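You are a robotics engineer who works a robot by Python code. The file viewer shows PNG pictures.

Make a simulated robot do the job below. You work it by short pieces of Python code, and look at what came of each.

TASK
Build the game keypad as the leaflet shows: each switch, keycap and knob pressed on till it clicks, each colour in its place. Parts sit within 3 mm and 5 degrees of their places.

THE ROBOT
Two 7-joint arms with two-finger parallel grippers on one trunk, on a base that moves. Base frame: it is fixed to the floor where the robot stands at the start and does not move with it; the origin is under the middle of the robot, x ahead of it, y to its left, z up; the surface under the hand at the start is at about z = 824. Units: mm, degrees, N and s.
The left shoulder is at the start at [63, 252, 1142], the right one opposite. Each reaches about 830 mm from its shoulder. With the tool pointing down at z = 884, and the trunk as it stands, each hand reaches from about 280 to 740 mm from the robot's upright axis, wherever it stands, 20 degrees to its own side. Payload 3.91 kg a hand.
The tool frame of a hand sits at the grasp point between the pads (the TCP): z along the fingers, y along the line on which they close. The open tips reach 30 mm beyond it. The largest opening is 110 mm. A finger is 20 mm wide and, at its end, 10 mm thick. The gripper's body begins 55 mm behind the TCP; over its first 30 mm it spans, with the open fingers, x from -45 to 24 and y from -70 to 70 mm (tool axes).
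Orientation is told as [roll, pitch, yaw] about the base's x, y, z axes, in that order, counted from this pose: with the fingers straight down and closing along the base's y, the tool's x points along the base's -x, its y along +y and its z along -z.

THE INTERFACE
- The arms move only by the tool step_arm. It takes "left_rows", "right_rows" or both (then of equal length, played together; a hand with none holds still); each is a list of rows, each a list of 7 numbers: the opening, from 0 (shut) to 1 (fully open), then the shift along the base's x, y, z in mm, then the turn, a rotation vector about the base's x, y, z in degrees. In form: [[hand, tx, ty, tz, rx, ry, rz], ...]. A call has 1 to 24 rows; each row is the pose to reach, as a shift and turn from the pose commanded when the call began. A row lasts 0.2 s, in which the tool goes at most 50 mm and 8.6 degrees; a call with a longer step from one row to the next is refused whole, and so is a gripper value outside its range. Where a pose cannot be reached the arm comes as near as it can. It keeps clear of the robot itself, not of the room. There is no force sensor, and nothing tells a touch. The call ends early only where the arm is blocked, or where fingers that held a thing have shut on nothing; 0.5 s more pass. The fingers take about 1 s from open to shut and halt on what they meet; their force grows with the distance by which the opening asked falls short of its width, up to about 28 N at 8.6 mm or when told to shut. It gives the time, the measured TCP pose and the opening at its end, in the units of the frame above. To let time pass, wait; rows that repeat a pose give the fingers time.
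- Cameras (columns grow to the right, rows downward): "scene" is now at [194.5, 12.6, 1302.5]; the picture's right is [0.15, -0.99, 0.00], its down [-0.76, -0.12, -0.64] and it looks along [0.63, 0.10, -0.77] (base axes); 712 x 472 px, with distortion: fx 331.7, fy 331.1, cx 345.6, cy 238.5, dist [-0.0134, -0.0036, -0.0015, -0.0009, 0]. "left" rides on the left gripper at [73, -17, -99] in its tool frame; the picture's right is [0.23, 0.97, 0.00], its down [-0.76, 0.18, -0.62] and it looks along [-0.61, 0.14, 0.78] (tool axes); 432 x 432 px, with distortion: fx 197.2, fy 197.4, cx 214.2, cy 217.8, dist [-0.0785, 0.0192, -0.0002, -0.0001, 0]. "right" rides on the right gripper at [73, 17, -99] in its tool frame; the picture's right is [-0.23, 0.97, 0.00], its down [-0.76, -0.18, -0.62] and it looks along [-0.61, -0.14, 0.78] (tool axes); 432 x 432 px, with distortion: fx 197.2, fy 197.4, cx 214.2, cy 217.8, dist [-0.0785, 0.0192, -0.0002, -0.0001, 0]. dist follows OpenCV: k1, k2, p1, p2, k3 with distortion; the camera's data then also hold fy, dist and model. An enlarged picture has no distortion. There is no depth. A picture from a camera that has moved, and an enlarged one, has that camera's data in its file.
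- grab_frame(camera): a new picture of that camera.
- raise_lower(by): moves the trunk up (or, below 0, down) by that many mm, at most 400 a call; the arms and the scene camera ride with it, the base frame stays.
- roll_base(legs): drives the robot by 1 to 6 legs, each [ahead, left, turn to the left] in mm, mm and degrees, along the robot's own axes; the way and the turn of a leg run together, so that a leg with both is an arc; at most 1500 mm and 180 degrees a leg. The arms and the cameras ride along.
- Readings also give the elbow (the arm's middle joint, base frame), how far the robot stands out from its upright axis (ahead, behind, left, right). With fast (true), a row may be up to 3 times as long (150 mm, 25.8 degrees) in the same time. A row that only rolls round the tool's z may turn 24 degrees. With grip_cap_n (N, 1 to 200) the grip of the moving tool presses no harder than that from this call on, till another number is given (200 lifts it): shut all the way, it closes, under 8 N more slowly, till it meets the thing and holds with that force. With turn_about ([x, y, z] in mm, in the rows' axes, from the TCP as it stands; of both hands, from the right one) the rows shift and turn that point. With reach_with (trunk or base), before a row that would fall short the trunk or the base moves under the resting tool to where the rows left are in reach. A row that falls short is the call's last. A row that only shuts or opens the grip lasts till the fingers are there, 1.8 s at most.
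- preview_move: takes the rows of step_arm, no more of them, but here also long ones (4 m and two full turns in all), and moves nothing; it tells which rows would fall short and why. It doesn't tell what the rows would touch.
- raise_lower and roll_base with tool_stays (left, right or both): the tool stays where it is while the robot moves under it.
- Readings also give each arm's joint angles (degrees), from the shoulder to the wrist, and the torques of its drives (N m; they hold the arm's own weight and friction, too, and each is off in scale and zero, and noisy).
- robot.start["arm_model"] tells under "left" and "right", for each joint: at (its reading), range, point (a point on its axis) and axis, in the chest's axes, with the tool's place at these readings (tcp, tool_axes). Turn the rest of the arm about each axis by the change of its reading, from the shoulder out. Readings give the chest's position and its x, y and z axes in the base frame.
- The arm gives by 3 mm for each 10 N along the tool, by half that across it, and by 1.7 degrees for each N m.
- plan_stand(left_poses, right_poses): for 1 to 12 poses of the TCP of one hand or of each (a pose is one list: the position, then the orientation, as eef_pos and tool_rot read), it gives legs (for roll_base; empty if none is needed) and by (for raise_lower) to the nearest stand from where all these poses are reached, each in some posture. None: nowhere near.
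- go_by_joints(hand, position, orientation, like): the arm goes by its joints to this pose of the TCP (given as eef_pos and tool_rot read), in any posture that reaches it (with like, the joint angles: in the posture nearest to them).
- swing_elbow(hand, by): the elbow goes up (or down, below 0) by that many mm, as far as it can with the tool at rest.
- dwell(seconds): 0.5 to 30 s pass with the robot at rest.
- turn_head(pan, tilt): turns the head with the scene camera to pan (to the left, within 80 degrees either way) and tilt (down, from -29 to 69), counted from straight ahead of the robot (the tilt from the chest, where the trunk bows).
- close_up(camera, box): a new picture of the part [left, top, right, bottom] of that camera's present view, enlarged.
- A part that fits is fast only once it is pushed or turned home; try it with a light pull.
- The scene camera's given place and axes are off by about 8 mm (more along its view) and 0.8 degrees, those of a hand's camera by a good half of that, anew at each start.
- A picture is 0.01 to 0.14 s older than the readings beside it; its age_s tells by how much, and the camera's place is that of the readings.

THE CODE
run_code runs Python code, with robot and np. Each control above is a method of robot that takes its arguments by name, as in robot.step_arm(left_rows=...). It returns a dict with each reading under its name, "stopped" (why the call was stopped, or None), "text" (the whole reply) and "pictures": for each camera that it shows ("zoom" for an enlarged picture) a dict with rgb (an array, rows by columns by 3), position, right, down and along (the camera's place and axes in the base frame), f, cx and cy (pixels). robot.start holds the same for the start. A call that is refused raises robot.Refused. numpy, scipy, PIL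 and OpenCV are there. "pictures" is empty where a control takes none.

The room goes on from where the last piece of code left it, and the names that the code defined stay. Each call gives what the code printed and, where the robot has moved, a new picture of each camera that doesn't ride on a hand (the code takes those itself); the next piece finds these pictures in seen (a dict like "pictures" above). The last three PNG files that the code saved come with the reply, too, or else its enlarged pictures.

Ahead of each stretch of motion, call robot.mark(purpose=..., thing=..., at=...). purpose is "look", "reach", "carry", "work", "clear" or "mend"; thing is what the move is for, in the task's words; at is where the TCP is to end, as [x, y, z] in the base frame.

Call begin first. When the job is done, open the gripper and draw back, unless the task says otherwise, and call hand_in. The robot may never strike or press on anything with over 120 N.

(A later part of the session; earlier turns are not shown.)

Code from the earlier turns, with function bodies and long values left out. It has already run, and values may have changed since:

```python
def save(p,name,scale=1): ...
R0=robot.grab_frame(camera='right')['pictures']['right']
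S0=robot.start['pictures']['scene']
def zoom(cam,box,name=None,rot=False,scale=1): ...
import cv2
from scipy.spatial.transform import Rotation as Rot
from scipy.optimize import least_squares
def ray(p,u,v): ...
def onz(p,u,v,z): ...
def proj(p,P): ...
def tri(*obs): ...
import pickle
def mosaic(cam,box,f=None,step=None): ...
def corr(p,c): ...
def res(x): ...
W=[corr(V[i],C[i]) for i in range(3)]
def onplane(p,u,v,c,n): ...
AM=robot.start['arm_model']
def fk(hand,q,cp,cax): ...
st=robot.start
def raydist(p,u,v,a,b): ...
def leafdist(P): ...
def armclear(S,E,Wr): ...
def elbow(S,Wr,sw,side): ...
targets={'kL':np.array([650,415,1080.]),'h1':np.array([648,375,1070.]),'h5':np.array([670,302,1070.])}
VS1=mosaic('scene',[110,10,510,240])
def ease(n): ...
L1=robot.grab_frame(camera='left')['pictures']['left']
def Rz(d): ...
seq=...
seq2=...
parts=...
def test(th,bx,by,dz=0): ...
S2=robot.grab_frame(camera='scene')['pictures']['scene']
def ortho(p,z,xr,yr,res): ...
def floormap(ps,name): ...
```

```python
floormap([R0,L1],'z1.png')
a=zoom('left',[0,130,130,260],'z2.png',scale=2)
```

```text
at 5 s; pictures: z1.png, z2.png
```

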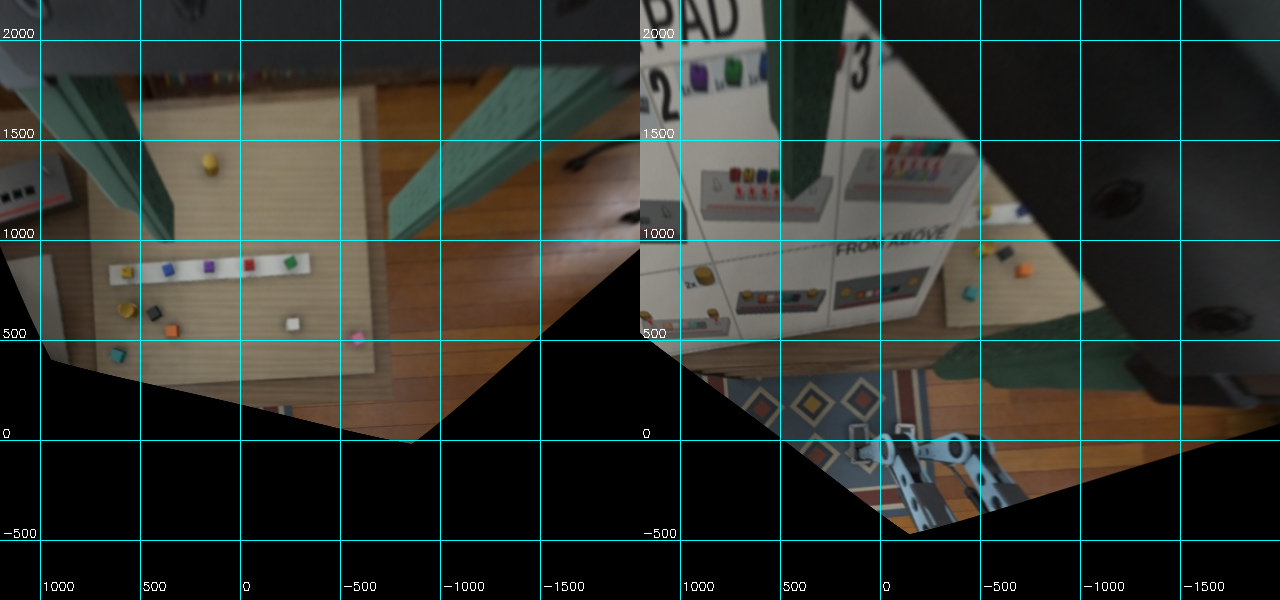

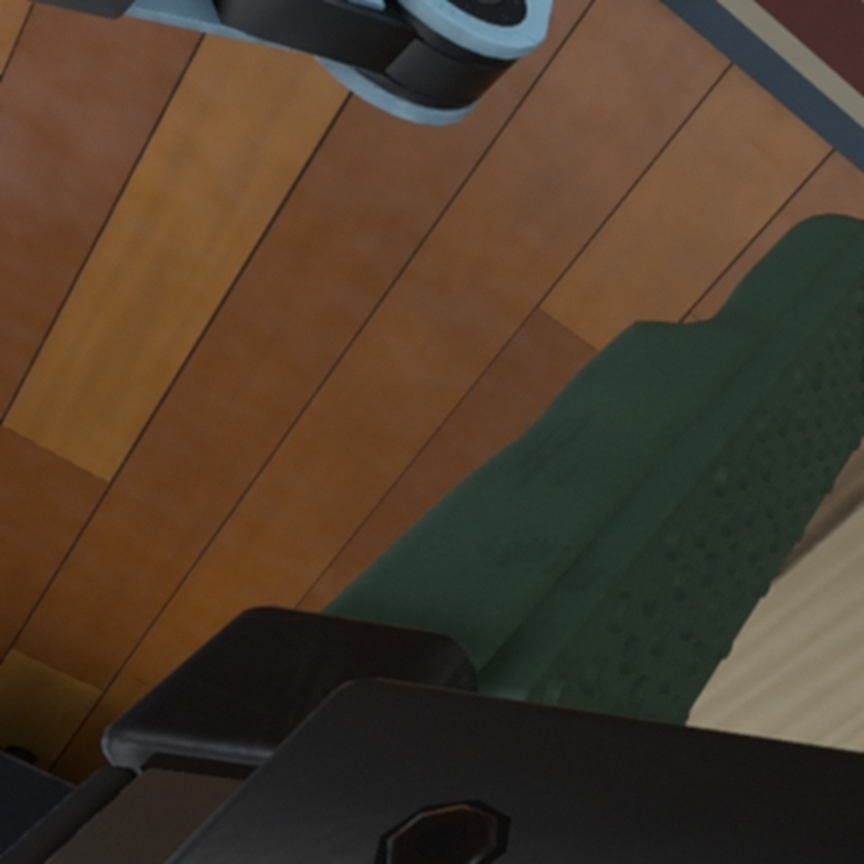

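```python
partsL={'purple':([557,37,872],93),'green':([562,-82,872],125),'yellow':([550,158,872],93),'orange':([462,93,865],93),'white':([472,-86,865],93),'pink':([450,-180,865],120),'teal':([427,175,865],70),'black':([489,120,865],120),'knob1':([493,157,870],110),'knob2':([709,35,870],110),'kL':([650,415,890],107),'kR':([695,268,890],107)}
def testL(th,bx,by):
    S=Rz(th)@[63,252,1142]+[bx,by,0]; print('== stand',th,bx,by,'shoulder',S.round())
    for n,(p,yaw) in partsL.items():
        rows=[]
        for pp,yy in [([600,100,950],100),([648,375,888],107),([660,200,930],107),(np.array(p)+[0,0,50],yaw),(p,yaw),(np.array(p)+[0,0,50],yaw),([660,200,930],107),([648,375,888],107)]:
            q=Rz(-th)@(np.array(pp)-[bx,by,0]); rows.append([0.3,*map(float,q-np.array([344.9,414.6,1119.1])),0,0,float(yy-th+50)])
        print(n,robot.preview_move(left_rows=rows)['text'][:200])
    for n,w in targets.items(): print(n,[ (sw,round(armclear(S,elbow(S,w,sw,1),w)),round(elbow(S,w,sw,1)[2])) for sw in (30,60,90,105,120,135)])
testL(180,1050,295)
Rpark=Rot.from_euler('x',62,degrees=True)*Rot.from_euler('z',-90,degrees=True); rv=Rpark.as_rotvec(degrees=True); print(rv,np.linalg.norm(rv))
d=np.array([345,-320,965])-np.array([497.1,-33.7,1099.8])
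prow=[[1,*map(float,d*s),*map(float,rv*s)] for s in ease(20)]
print(robot.preview_move(right_rows=prow)['text'])
```

```text
== stand 180 1050 295 shoulder [ 987.   43. 1142.]
purple left hand would fall short: row 2, 3, 7, 8 (row 2: joint 1, 2 at its end (1 is at the shoulder); short by 200.0 mm and 5.0 degrees; another posture of the arm reaches the last pose; with reach_with th
green left hand would fall short: row 2, 3, 7, 8 (row 2: joint 1, 2 at its end (1 is at the shoulder); short by 200.0 mm and 5.0 degrees; another posture of the arm reaches the last pose; with reach_with th
yellow left hand would fall short: row 2, 3, 4, 5, 7, 8 (row 2: joint 1, 2 at its end (1 is at the shoulder); short by 200.0 mm and 5.0 degrees; another posture of the arm reaches the last pose; with reach_w
orange left hand would fall short: row 2, 3, 5, 6, 7, 8 (row 2: joint 1, 2 at its end (1 is at the shoulder); short by 200.0 mm and 5.0 degrees; another posture of the arm reaches the last pose; with reach_w
white left hand would fall short: row 2, 3, 7, 8 (row 2: joint 1, 2 at its end (1 is at the shoulder); short by 200.0 mm and 5.0 degrees; another posture of the arm reaches the last pose; with reach_with th
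pink left hand would fall short: row 2, 3, 7, 8 (row 2: joint 1, 2 at its end (1 is at the shoulder); short by 200.0 mm and 5.0 degrees; another posture of the arm reaches the last pose; with reach_with th
teal left hand would fall short: row 2, 3, 4, 5, 6, 7, 8 (row 2: joint 1, 2 at its end (1 is at the shoulder); short by 200.0 mm and 5.0 degrees; another posture of the arm reaches the last pose; with reac
black left hand would fall short: row 2, 3, 4, 5, 6, 7, 8 (row 2: joint 1, 2 at its end (1 is at the shoulder); short by 200.0 mm and 5.0 degrees; another posture of the arm reaches the last pose; with reac
knob1 left hand would fall short: row 2, 3, 4, 5, 6, 7, 8 (row 2: joint 1, 2 at its end (1 is at the shoulder); short by 200.0 mm and 5.0 degrees; another posture of the arm reaches the last pose; with reac
knob2 left hand would fall short: row 2, 3, 7, 8 (row 2: joint 1, 2 at its end (1 is at the shoulder); short by 200.0 mm and 5.0 degrees; another posture of the arm reaches the last pose; with reach_with th
kL left hand would fall short: row 2, 3, 4, 5, 6, 7, 8 (row 2: joint 1, 2 at its end (1 is at the shoulder); short by 200.0 mm and 5.0 degrees; another posture of the arm reaches the last pose; with reac
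kR left hand would fall short: row 2, 3, 4, 5, 6, 7, 8 (row 2: joint 1, 2 at its end (1 is at the shoulder); short by 200.0 mm and 5.0 degrees; another posture of the arm reaches the last pose; with reac
kL [(30, 81, 1279), (60, 65, 1207), (90, 53, 1109), (105, 58, 1058), (120, 69, 1011), (135, 78, 970)]
h1 [(30, 71, 1286), (60, 54, 1209), (90, 49, 1103), (105, 54, 1049), (120, 64, 998), (135, 74, 954)]
h5 [(30, 82, 1311), (60, 75, 1223), (90, 77, 1103), (105, 82, 1040), (120, 83, 982), (135, 83, 932)]
[ 48.25  48.25 -80.31] 105.38265329685444
every row is in reach
at 5 s; pictures: scene
```

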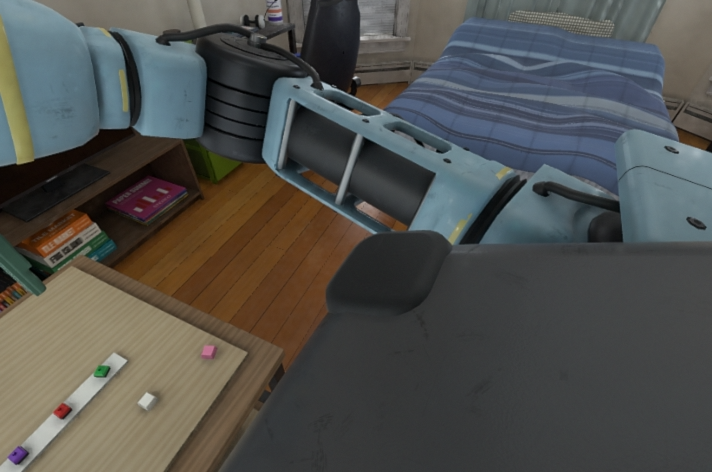

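```python
def testLm(th,bx,by):
    for n,(p,yaw) in partsL.items():
        rows=[]
        for pp,yy in [([600,100,950],100),([648,375,888],107),([660,200,930],107),(np.array(p)+[0,0,50],yaw),(p,yaw),(np.array(p)+[0,0,50],yaw),([660,200,930],107),([648,375,878],107)]:
            q=Rz(-th)@(np.array(pp)-[bx,by,0]); q[1]*=-1; rows.append([0.3,*map(float,q-np.array([497.1,-33.7,1099.8])),0,0,float(-(yy-th)-180)])
        print(n,robot.preview_move(right_rows=rows)['text'][:200])
testLm(180,1050,295)
def ik(hand,pos,Rw,cp,cax,q0,Ez=None):
    def f(q):
        P,T=fk(hand,q,cp,cax); r=list(P[7]-pos)+list(Rot.from_matrix(T@Rw.T).as_rotvec(degrees=True)*5)
        if Ez is not None: r.append((P[3][2]-Ez)*0.2)
        return np.r_[r,(q-q0)*1e-3]
    rg=np.array(AM[hand]['range']); s=least_squares(f,np.array(q0,float),bounds=(rg[:,0],rg[:,1])); return s.x,s.cost
Rdown=np.diag([-1.,1,-1])
for n in ['purple','pink','teal','knob2','kL']:
    p,yaw=partsL[n]; q=Rz(-180)@(np.array(p)-[1050,295,0])
    print(n,*ik('left',q,Rz(yaw-180)@Rdown,st['chest position'],st['chest axes'],[100,30,-70,70,90,-90,20],1060))
```

```text
purple every row is in reach
green every row is in reach
yellow every row is in reach
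orange every row is in reach
white every row is in reach
pink every row is in reach
teal every row is in reach
black every row is in reach
knob1 every row is in reach
knob2 every row is in reach
kL every row is in reach
kR every row is in reach
purple [ 94.06  49.72 -74.67 105.02  75.78 -91.73 -33.85] 0.002388341790024816
pink [ 93.08  47.93 -61.49  58.28  71.34 -90.84 -53.66] 0.0031771309290556634
teal [100.53  15.4  -76.1   61.07  72.09 -90.77 -66.32] 0.0040517380560185
knob2 [ 83.97  64.58 -72.34 137.23  72.17 -91.7    0.25] 0.0033444098858694013
kL [101.34  -5.89 -85.42  87.15  74.73 -95.19  18.73] 0.001041590848563363
at 5 s; pictures: scene
```

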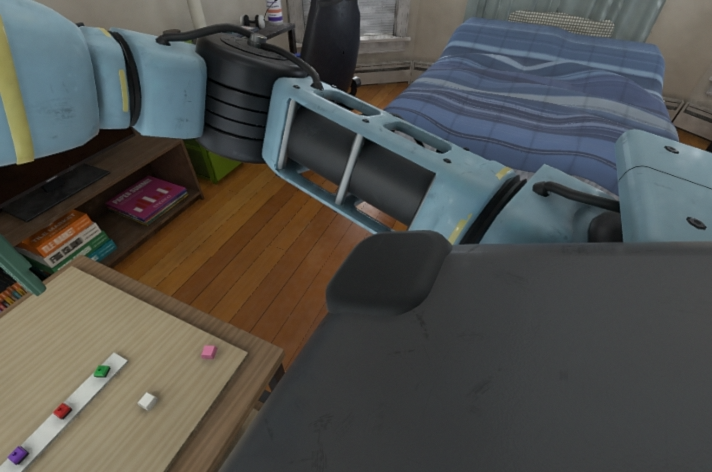

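```python
robot.mark(purpose='clear',thing='right hand tucked in, clear of the leaflet',at=[345,-320,965])
r=robot.step_arm(right_rows=prow); print(r['text'])
if r['stopped'] is None and r['right_elbow'][0]<230 or r['right_elbow'][2]>940:
    robot.mark(purpose='reach',thing='the keypad and its switches, from the far side of the table',at=[705,-120,1119])
    r=robot.roll_base(legs=[[0,-100,0],[0,-856,90]]); print(r['text'])
```

```text
t: 9.7
left_eef_pos: [345.8, 414.2, 1118.4]
left_tool_rot: [0.1, 0.1, -50.0]
left_width: 110.3
left_joint angles: [18.9, 101.4, 32.8, 121.5, 113.3, -104.8, -11.5]
left_joint torques: [7.22, 13.53, 7.54, -2.64, -0.02, -0.06, 0.11]
left_elbow: [94.6, 575.6, 1217.7]
right_eef_pos: [346.1, -321.5, 965.1]
right_tool_rot: [0.4, 62.0, -89.9]
right_width: 110.0
right_joint angles: [83.2, 94.9, -74.8, 118.5, -29.5, 60.3, -94.5]
right_joint torques: [5.32, 5.27, 8.32, 0.65, 0.69, 0.17, 0.29]
right_elbow: [66.7, -585.9, 1146.9]
right joints allow a turn about the tool's z of: [270.0, -80.0]
trunk travel left (down, up): [-405.0, 110.0]
robot x, y, heading: [3.0, 2.9, 0.1]
stands out: [416.0, 289.0, 649.0, 650.0]
chest position: [44.9, -0.7, 1151.3]
chest axes: [[0.8961, 0.0, -0.4439], [0.0, 1.0, 0.0], [0.4439, 0.0, 0.8961]]
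head pan, tilt: [-61.9, 45.0]
t: 18.7
left_eef_pos: [132.1, -298.2, 1119.0]
left_tool_rot: [0.1, 0.1, 38.9]
left_width: 110.3
left_joint angles: [19.0, 101.3, 32.8, 121.5, 113.3, -104.9, -11.5]
left_joint torques: [6.87, 13.53, 7.51, -3.17, 0.05, -0.02, 0.04]
left_elbow: [-35.0, -540.7, 1218.5]
right_eef_pos: [867.8, -309.0, 965.0]
right_tool_rot: [0.4, 61.9, -0.9]
right_width: 110.0
right_joint angles: [83.2, 94.9, -74.8, 118.4, -29.5, 60.3, -94.5]
right_joint torques: [5.6, 6.05, 8.1, 1.05, 0.7, 0.07, 0.33]
right_elbow: [1126.7, -593.5, 1147.1]
trunk travel left (down, up): [-404.0, 110.0]
robot x, y, heading: [540.3, -650.1, 88.8]
stands out: [416.0, 289.0, 649.0, 650.0]
chest position: [539.3, -605.8, 1151.7]
chest axes: [[0.0169, 0.8959, -0.444], [-0.9998, 0.0187, -0.0004], [0.0079, 0.4439, 0.896]]
head pan, tilt: [-61.9, 45.0]
cut short: leg 2
at 19 s; pictures: scene
```

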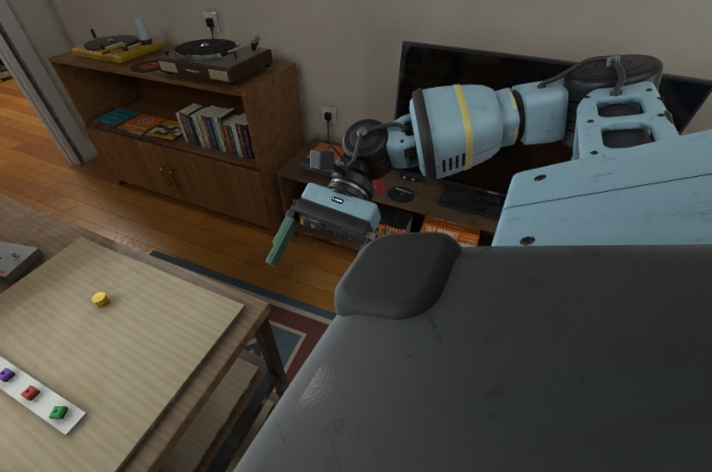

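```python
print(r['stopped'],[k for k in r.keys()])
S3=seen['scene']; L3=robot.grab_frame(camera='left')['pictures']['left']; R3=robot.grab_frame(camera='right')['pictures']['right']
save(np.hstack([L3['rgb'],R3['rgb']]),'l.png',1.6); floormap([S3,R3],'z1.png')
print(robot.plan_stand(left_poses=[[1500,415,880,0,0,0]])['text'])
print(robot.plan_stand(left_poses=[[500,-1800,880,0,0,-90]])['text'])
print(robot.plan_stand(left_poses=[[2500,-400,880,0,0,0]])['text'])
print(robot.plan_stand(left_poses=[[1500,-400,880,0,0,0]])['text'])
```

```text
None ['stopped', 'text', 't', 'left_eef_pos', 'left_tool_rot', 'left_width', 'left_joint angles', 'left_joint torques', 'left_elbow', 'right_eef_pos', 'right_tool_rot', 'right_width', 'right_joint angles', 'right_joint torques', 'right_elbow', 'trunk travel left (down, up)', 'robot x, y, heading', 'stands out', 'chest position', 'chest axes', 'head pan, tilt', 'cut short', 'pictures']
legs: [[675.0, -825.0, 0.0]]
by: 0.0
legs: [[-750.0, -75.0, 0.0]]
by: 0.0
legs: None
by: None
legs: [[0.0, -825.0, 0.0]]
by: 0.0
at 19 s; pictures: scene, l.png, z1.png
```

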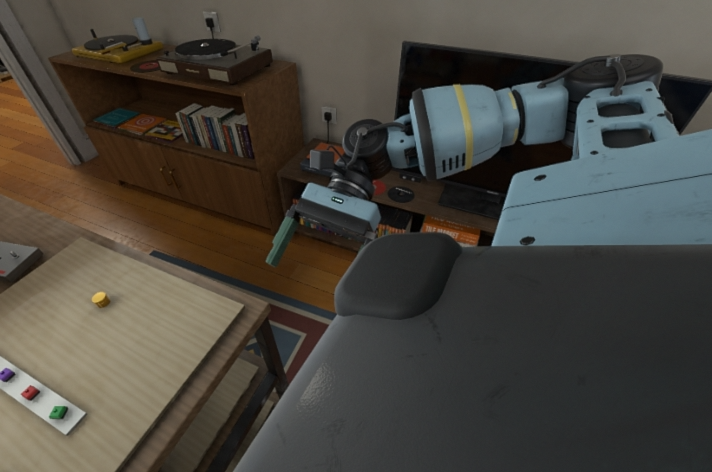

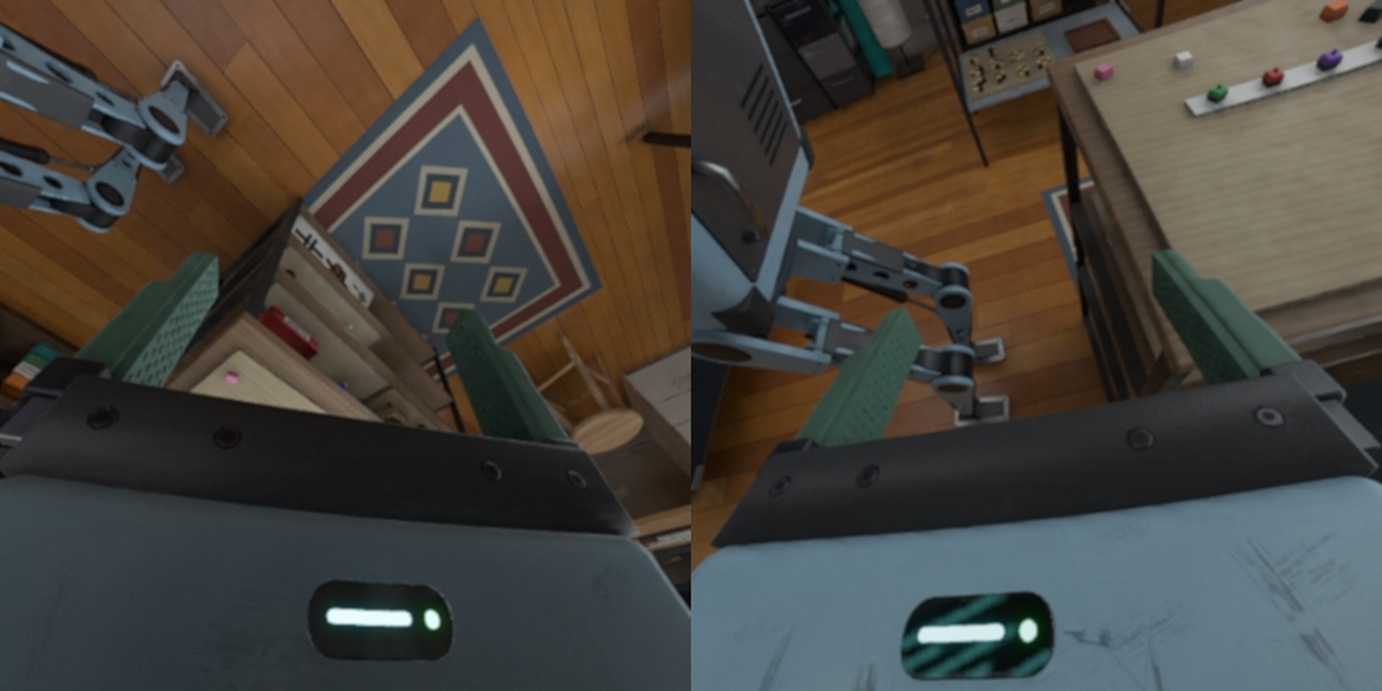

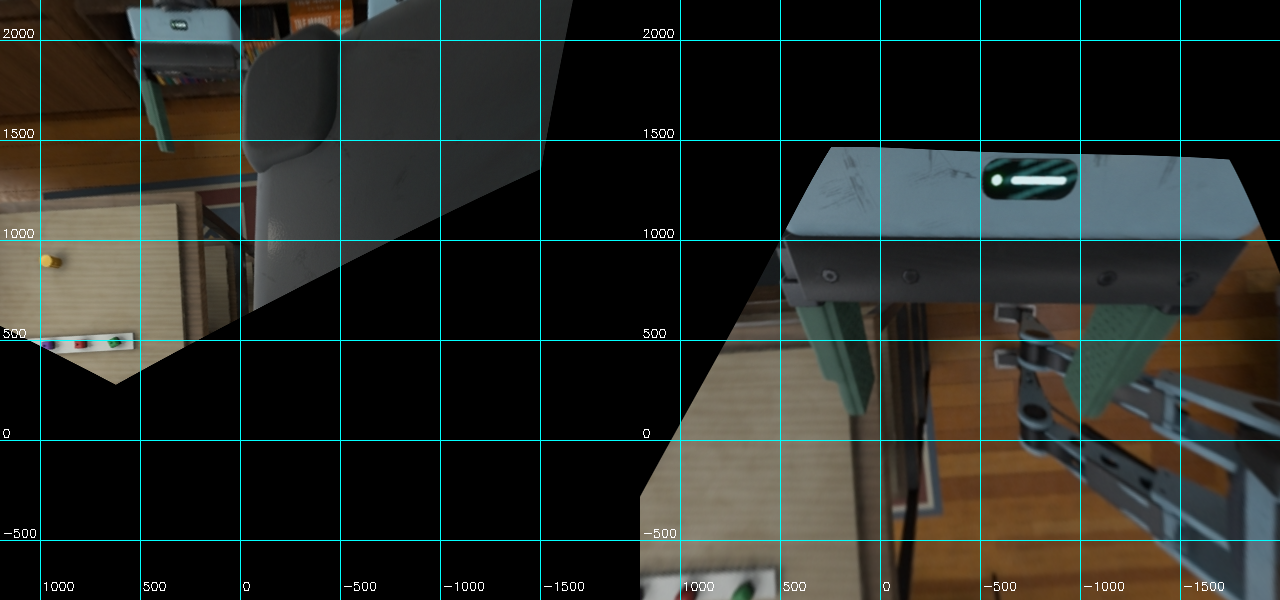

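```python
r=robot.roll_base(legs=[[0,-845,91.2]]); print(r['text'])
```

```text
t: 27.1
left_eef_pos: [408.2, -552.3, 1117.3]
left_tool_rot: [0.1, 0.1, 87.8]
left_width: 110.3
left_joint angles: [19.0, 101.3, 32.8, 121.5, 113.3, -104.9, -11.5]
left_joint torques: [6.98, 13.08, 7.27, -3.03, 0.05, -0.07, 0.13]
left_elbow: [485.1, -839.2, 1217.7]
right_eef_pos: [901.7, -4.6, 966.2]
right_tool_rot: [0.3, 61.8, 48.0]
right_width: 110.0
right_joint angles: [83.2, 94.9, -74.8, 118.4, -29.5, 60.3, -94.5]
right_joint torques: [5.66, 5.44, 8.14, 0.96, 0.72, 0.09, 0.34]
right_elbow: [1284.1, 2.0, 1147.6]
trunk travel left (down, up): [-404.0, 110.0]
robot x, y, heading: [941.6, -476.6, 137.9]
stands out: [416.0, 289.0, 649.0, 650.0]
chest position: [908.6, -446.4, 1150.4]
chest axes: [[-0.6646, 0.601, -0.444], [-0.6707, -0.7417, 0.0], [-0.3293, 0.2978, 0.896]]
head pan, tilt: [-61.9, 45.0]
stopped in leg 1: the robot was blocked (the scanner: something stands in the base's way); the commanded pose is now the measured one
at 27 s; pictures: scene
```

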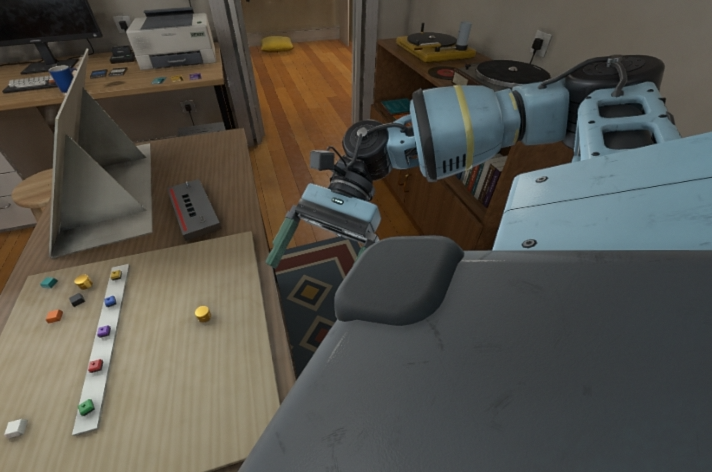

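```python
S4=seen['scene']; L4=robot.grab_frame(camera='left')['pictures']['left']; R4=robot.grab_frame(camera='right')['pictures']['right']
save(np.hstack([L4['rgb'],R4['rgb']]),'l.png',1.8)
VS4=mosaic('scene',[0,160,250,450]); pickle.dump(VS4,open('vs4.pkl','wb')); save(VS4,'z1.png',0.6)
```

```text
at 27 s; pictures: l.png, z1.png
```

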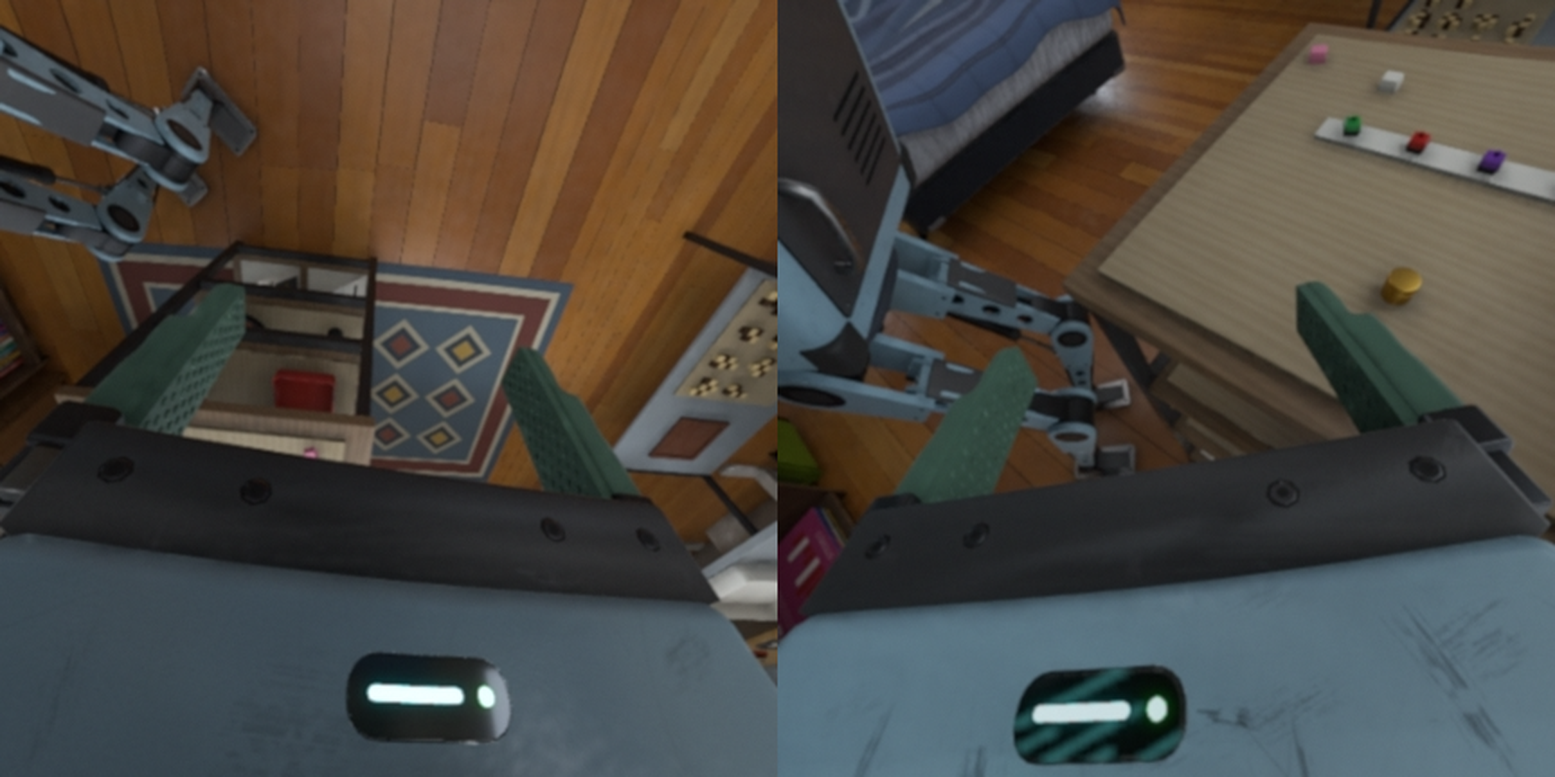

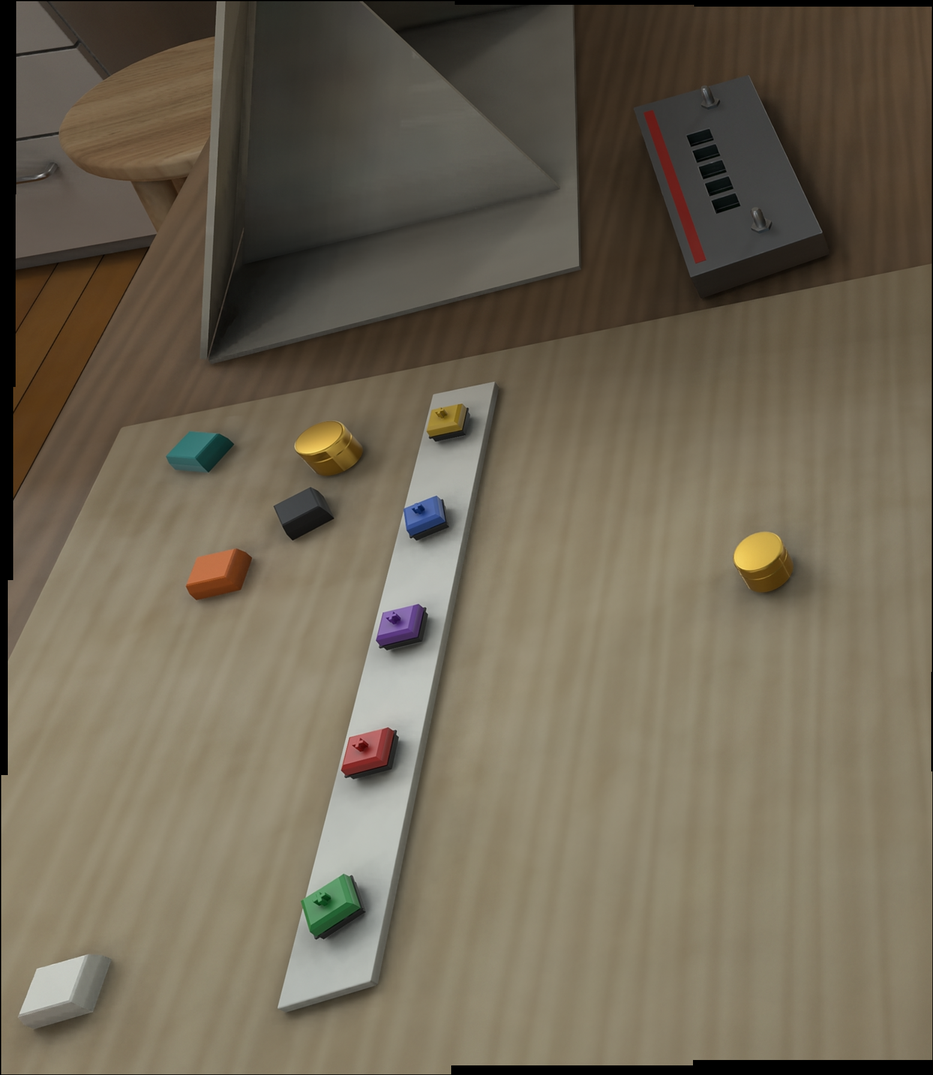

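```python
def Vm(t):
    t=np.radians(t) if abs(t)>1e-6 else 1e-8
    return np.array([[np.sin(t)/t,-(1-np.cos(t))/t],[(1-np.cos(t))/t,np.sin(t)/t]])
def leg(a,b):
    d=Rz(-a[2])[:2,:2]@(np.array(b[:2])-a[:2]); return [*map(float,np.linalg.solve(Vm(b[2]-a[2]),d)),float(b[2]-a[2])]
way=[np.array(r['robot x, y, heading']),np.array([1085,-455,146.]),np.array([1185,-170,172.]),np.array([1120,280,172.])]
legs=[leg(a,b) for a,b in zip(way,way[1:])]; print(legs)
for a,l in zip(way,legs[:2]):
    for s_ in (.1,.25,.5,.75,1):
        p=a[:2]+Rz(a[2])[:2,:2]@Vm(l[2]*s_)@(np.array(l[:2])*s_); c_=Rz(-a[2]-l[2]*s_)[:2,:2]@(np.array([838,-213])-p); print(p.round(),c_.round(),round(np.linalg.norm(c_)))
robot.mark(purpose='reach',thing='the keypad and its switches, from the far side of the table',at=[720,-82,1119])
r=robot.roll_base(legs=legs); print(r['text'])
```

```text
[[-99.69351747868868, -105.48167223172437, 8.099999999999994], [8.852583371748711, -304.5132405631459, 26.0], [126.99531990023146, -436.5743793713024, 0.0]]
[ 956. -475.] [ 262. -119.] 288
[ 978. -473.] [ 274. -109.] 295
[1014. -468.] [296. -93.] 310
[1049. -462.] [318. -77.] 327
[1085. -455.] [340. -63.] 346
[1101. -429.] [337. -47.] 340
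[1122. -388.] [333. -25.] 334
[1151. -318.] [330.  14.] 330
[1172. -245.] [332.  53.] 336
[1185. -170.] [338.  91.] 350
t: 35.6
left_eef_pos: [718.4, -91.1, 1118.2]
left_tool_rot: [0.1, 0.2, 122.5]
left_width: 110.3
left_joint angles: [19.0, 101.3, 32.8, 121.5, 113.3, -104.9, -11.5]
left_joint torques: [7.35, 12.81, 7.77, -3.1, -0.01, -0.09, 0.06]
left_elbow: [938.9, -286.6, 1219.5]
right_eef_pos: [812.4, 637.5, 966.0]
right_tool_rot: [0.3, 61.8, 82.7]
right_width: 110.0
right_joint angles: [83.2, 94.9, -74.8, 118.4, -29.5, 60.3, -94.5]
right_joint torques: [5.77, 5.76, 8.26, 0.98, 0.68, 0.05, 0.33]
right_elbow: [1124.5, 861.9, 1150.1]
trunk travel left (down, up): [-404.0, 110.0]
robot x, y, heading: [1117.2, 272.8, 172.6]
stands out: [416.0, 289.0, 650.0, 650.0]
chest position: [1069.6, 280.1, 1152.0]
chest axes: [[-0.8884, 0.1171, -0.4439], [-0.1304, -0.9915, -0.0005], [-0.4402, 0.0575, 0.8961]]
head pan, tilt: [-61.9, 44.9]
at 36 s; pictures: scene
```

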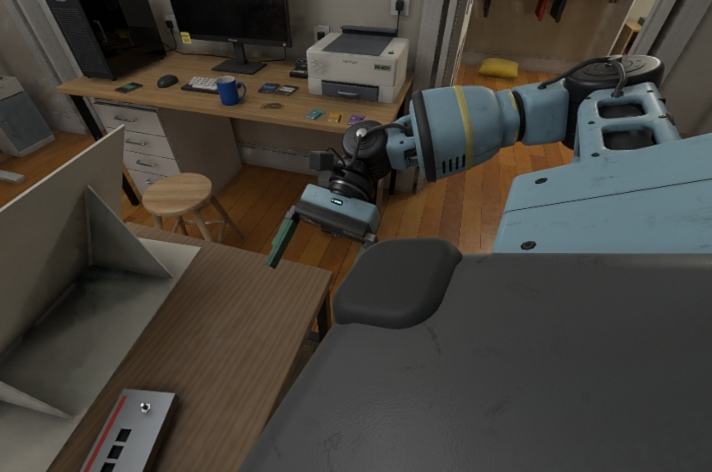

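```python
robot.mark(purpose='look',thing='the keypad and its parts',at=[718,-91,1118])
r=robot.turn_head(pan=17,tilt=48); state=r
VS5=mosaic('scene',[60,130,560,400]); VL5=mosaic('left',[30,20,432,270])
pickle.dump((VS5,VL5,r),open('v5.pkl','wb')); save(VS5,'z1.png',0.5); save(VL5,'z2.png',0.45)
R5=robot.grab_frame(camera='right')['pictures']['right']; save(R5,'r.png',2); st5=r
print(r['text'])
```

```text
t: 37.5
left_eef_pos: [717.8, -90.9, 1118.3]
left_tool_rot: [0.1, 0.2, 122.5]
left_width: 110.3
left_joint angles: [19.0, 101.3, 32.8, 121.5, 113.3, -104.9, -11.5]
left_joint torques: [7.3, 13.14, 7.33, -2.72, -0.01, -0.09, 0.05]
left_elbow: [942.8, -282.8, 1219.2]
right_eef_pos: [812.1, 639.0, 965.2]
right_tool_rot: [0.3, 61.8, 82.7]
right_width: 110.0
right_joint angles: [83.2, 94.9, -74.8, 118.4, -29.5, 60.3, -94.5]
right_joint torques: [5.65, 5.56, 8.11, 1.06, 0.73, 0.06, 0.32]
right_elbow: [1124.5, 861.9, 1150.1]
trunk travel left (down, up): [-404.0, 110.0]
robot x, y, heading: [1117.1, 273.1, 172.6]
stands out: [416.0, 289.0, 649.0, 650.0]
chest position: [1069.6, 280.0, 1149.0]
chest axes: [[-0.8884, 0.1169, -0.444], [-0.1304, -0.9915, 0.0], [-0.4402, 0.0579, 0.896]]
head pan, tilt: [16.9, 48.0]
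at 38 s; pictures: scene, z1.png, z2.png, r.png
```

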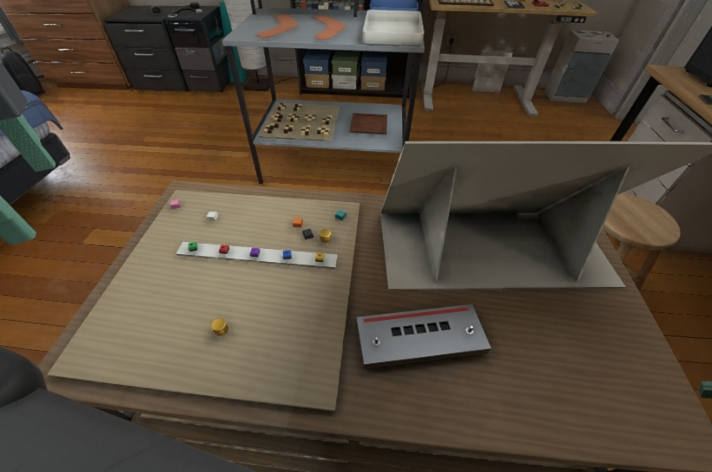

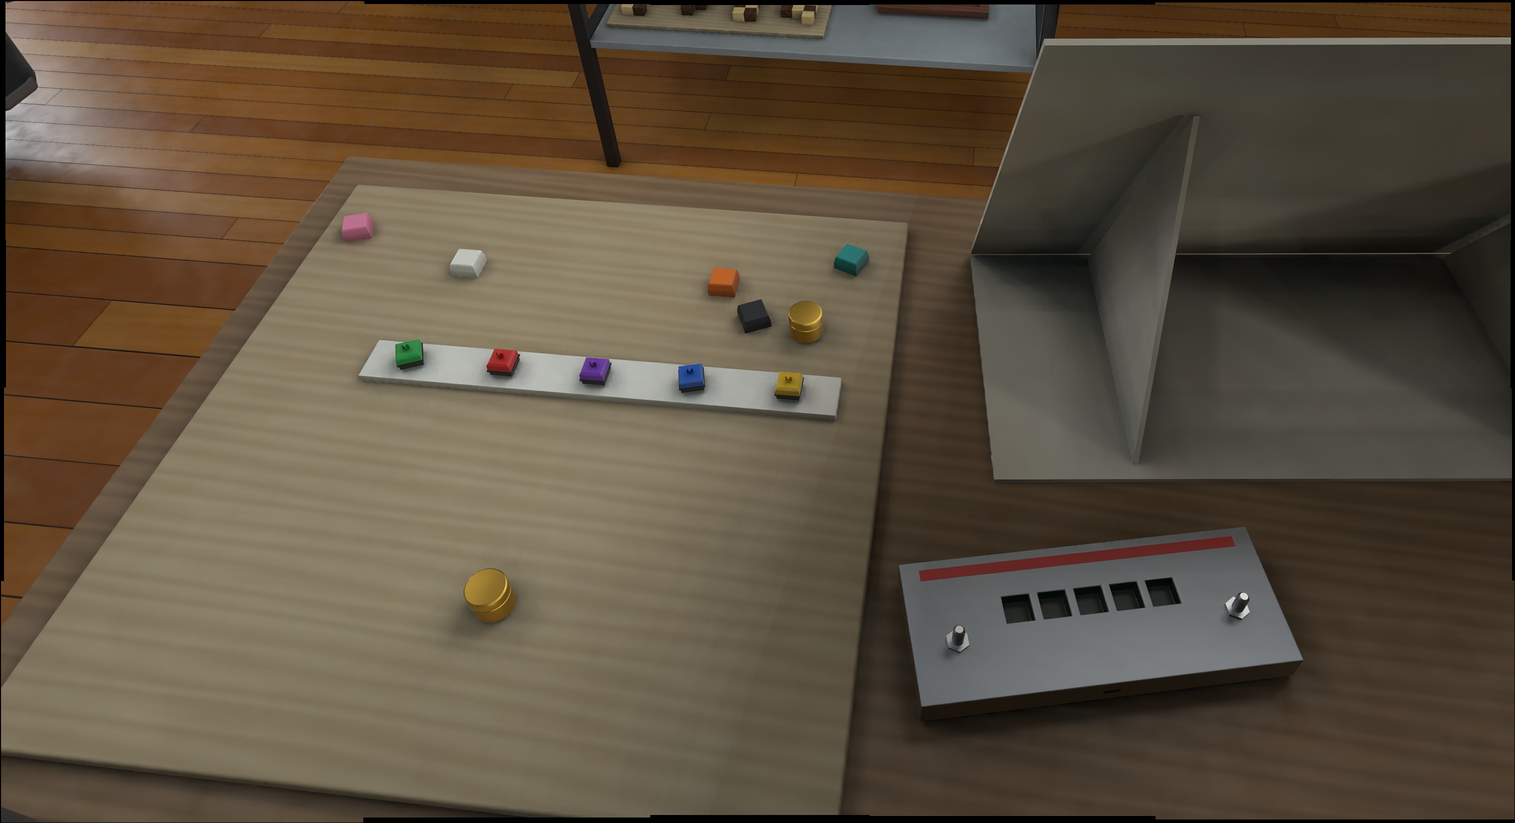

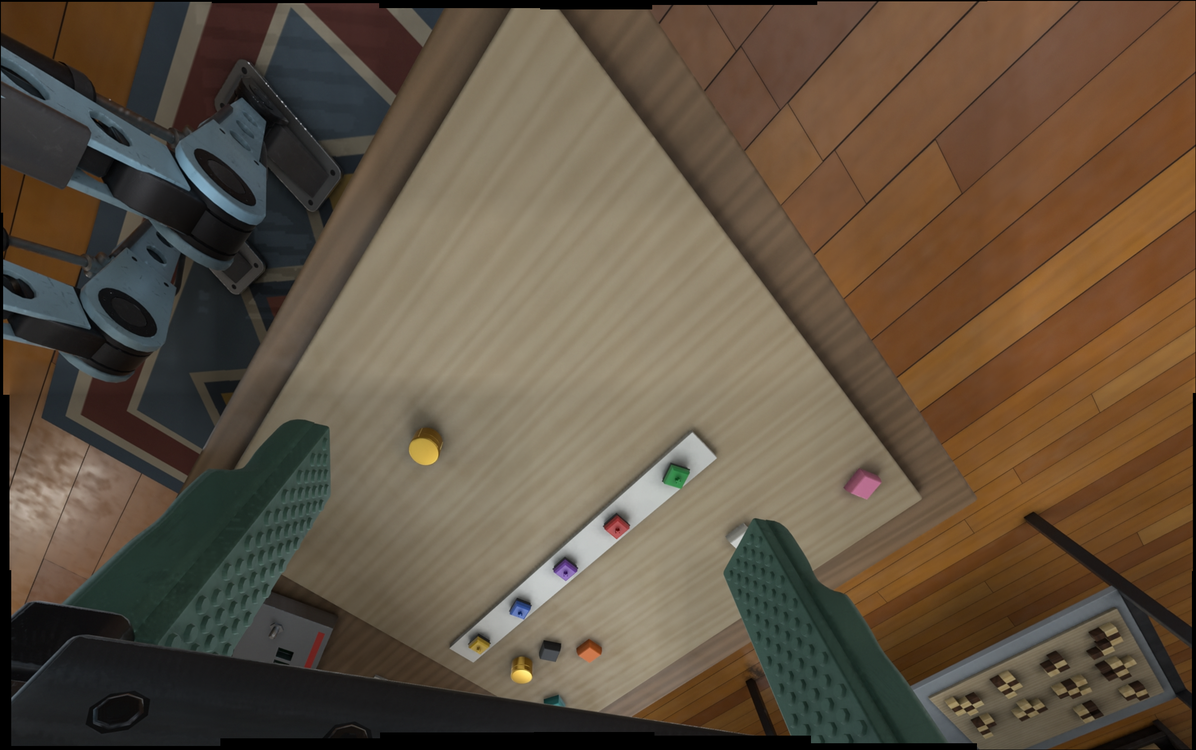

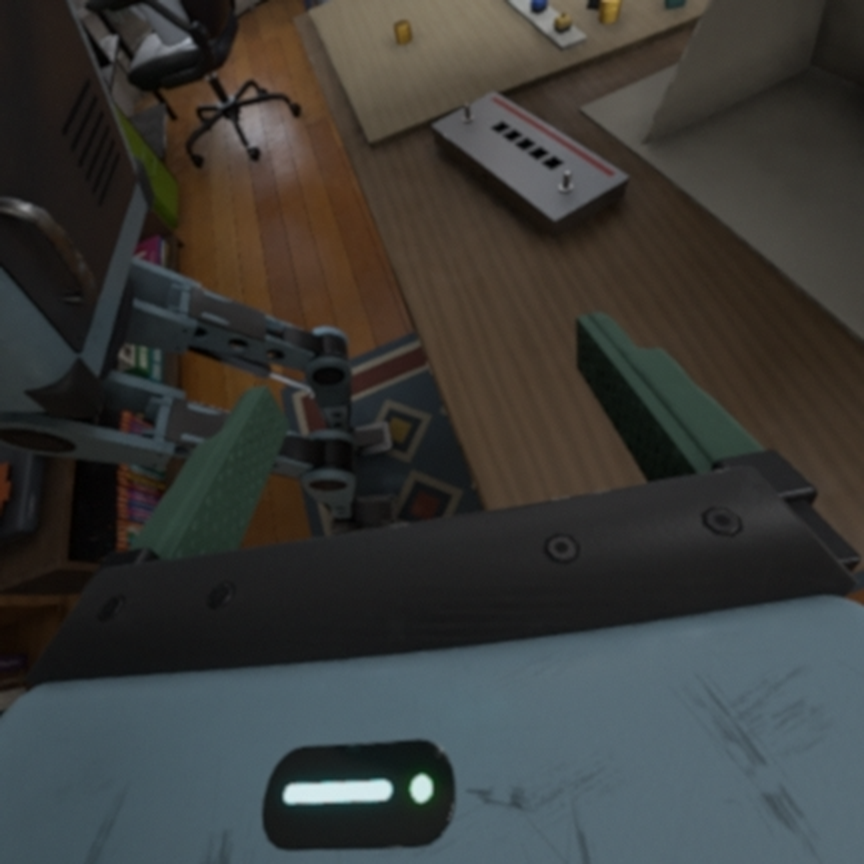

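```python
VR5=mosaic('right',[185,0,355,125]); pickle.dump(VR5,open('vr5.pkl','wb'))
def crop(p,cu,cv_,w,h,s):
    M=np.array([[s,0,-(cu-w/2)*s],[0,s,-(cv_-h/2)*s]],float)
    q=dict(p); q['rgb']=cv2.warpAffine(p['rgb'],M,(int(w*s),int(h*s)),flags=cv2.INTER_CUBIC)
    q['f']=p['f']*s; q['cx']=p['cx']*s+M[0,2]; q['cy']=p['cy']*s+M[1,2]; return q
def gam(im,g=0.7): return (255*(im/255.)**g).astype(np.uint8)
save(gam(crop(VS5,2200,1240,860,440,1.7)['rgb']),'z1.png')
save(gam(np.vstack([np.hstack([crop(VS5,u,v,90,90,5)['rgb'] for u,v in[(818,706),(1384,756),(1578,770)]]),np.hstack([crop(VS5,u,v,90,90,5)['rgb'] for u,v in[(714,454),(1702,518),(1610,642)]])])),'z2.png')
save(gam(VR5['rgb']),'z3.png')
```

```text
at 38 s; pictures: z1.png, z2.png, z3.png
```

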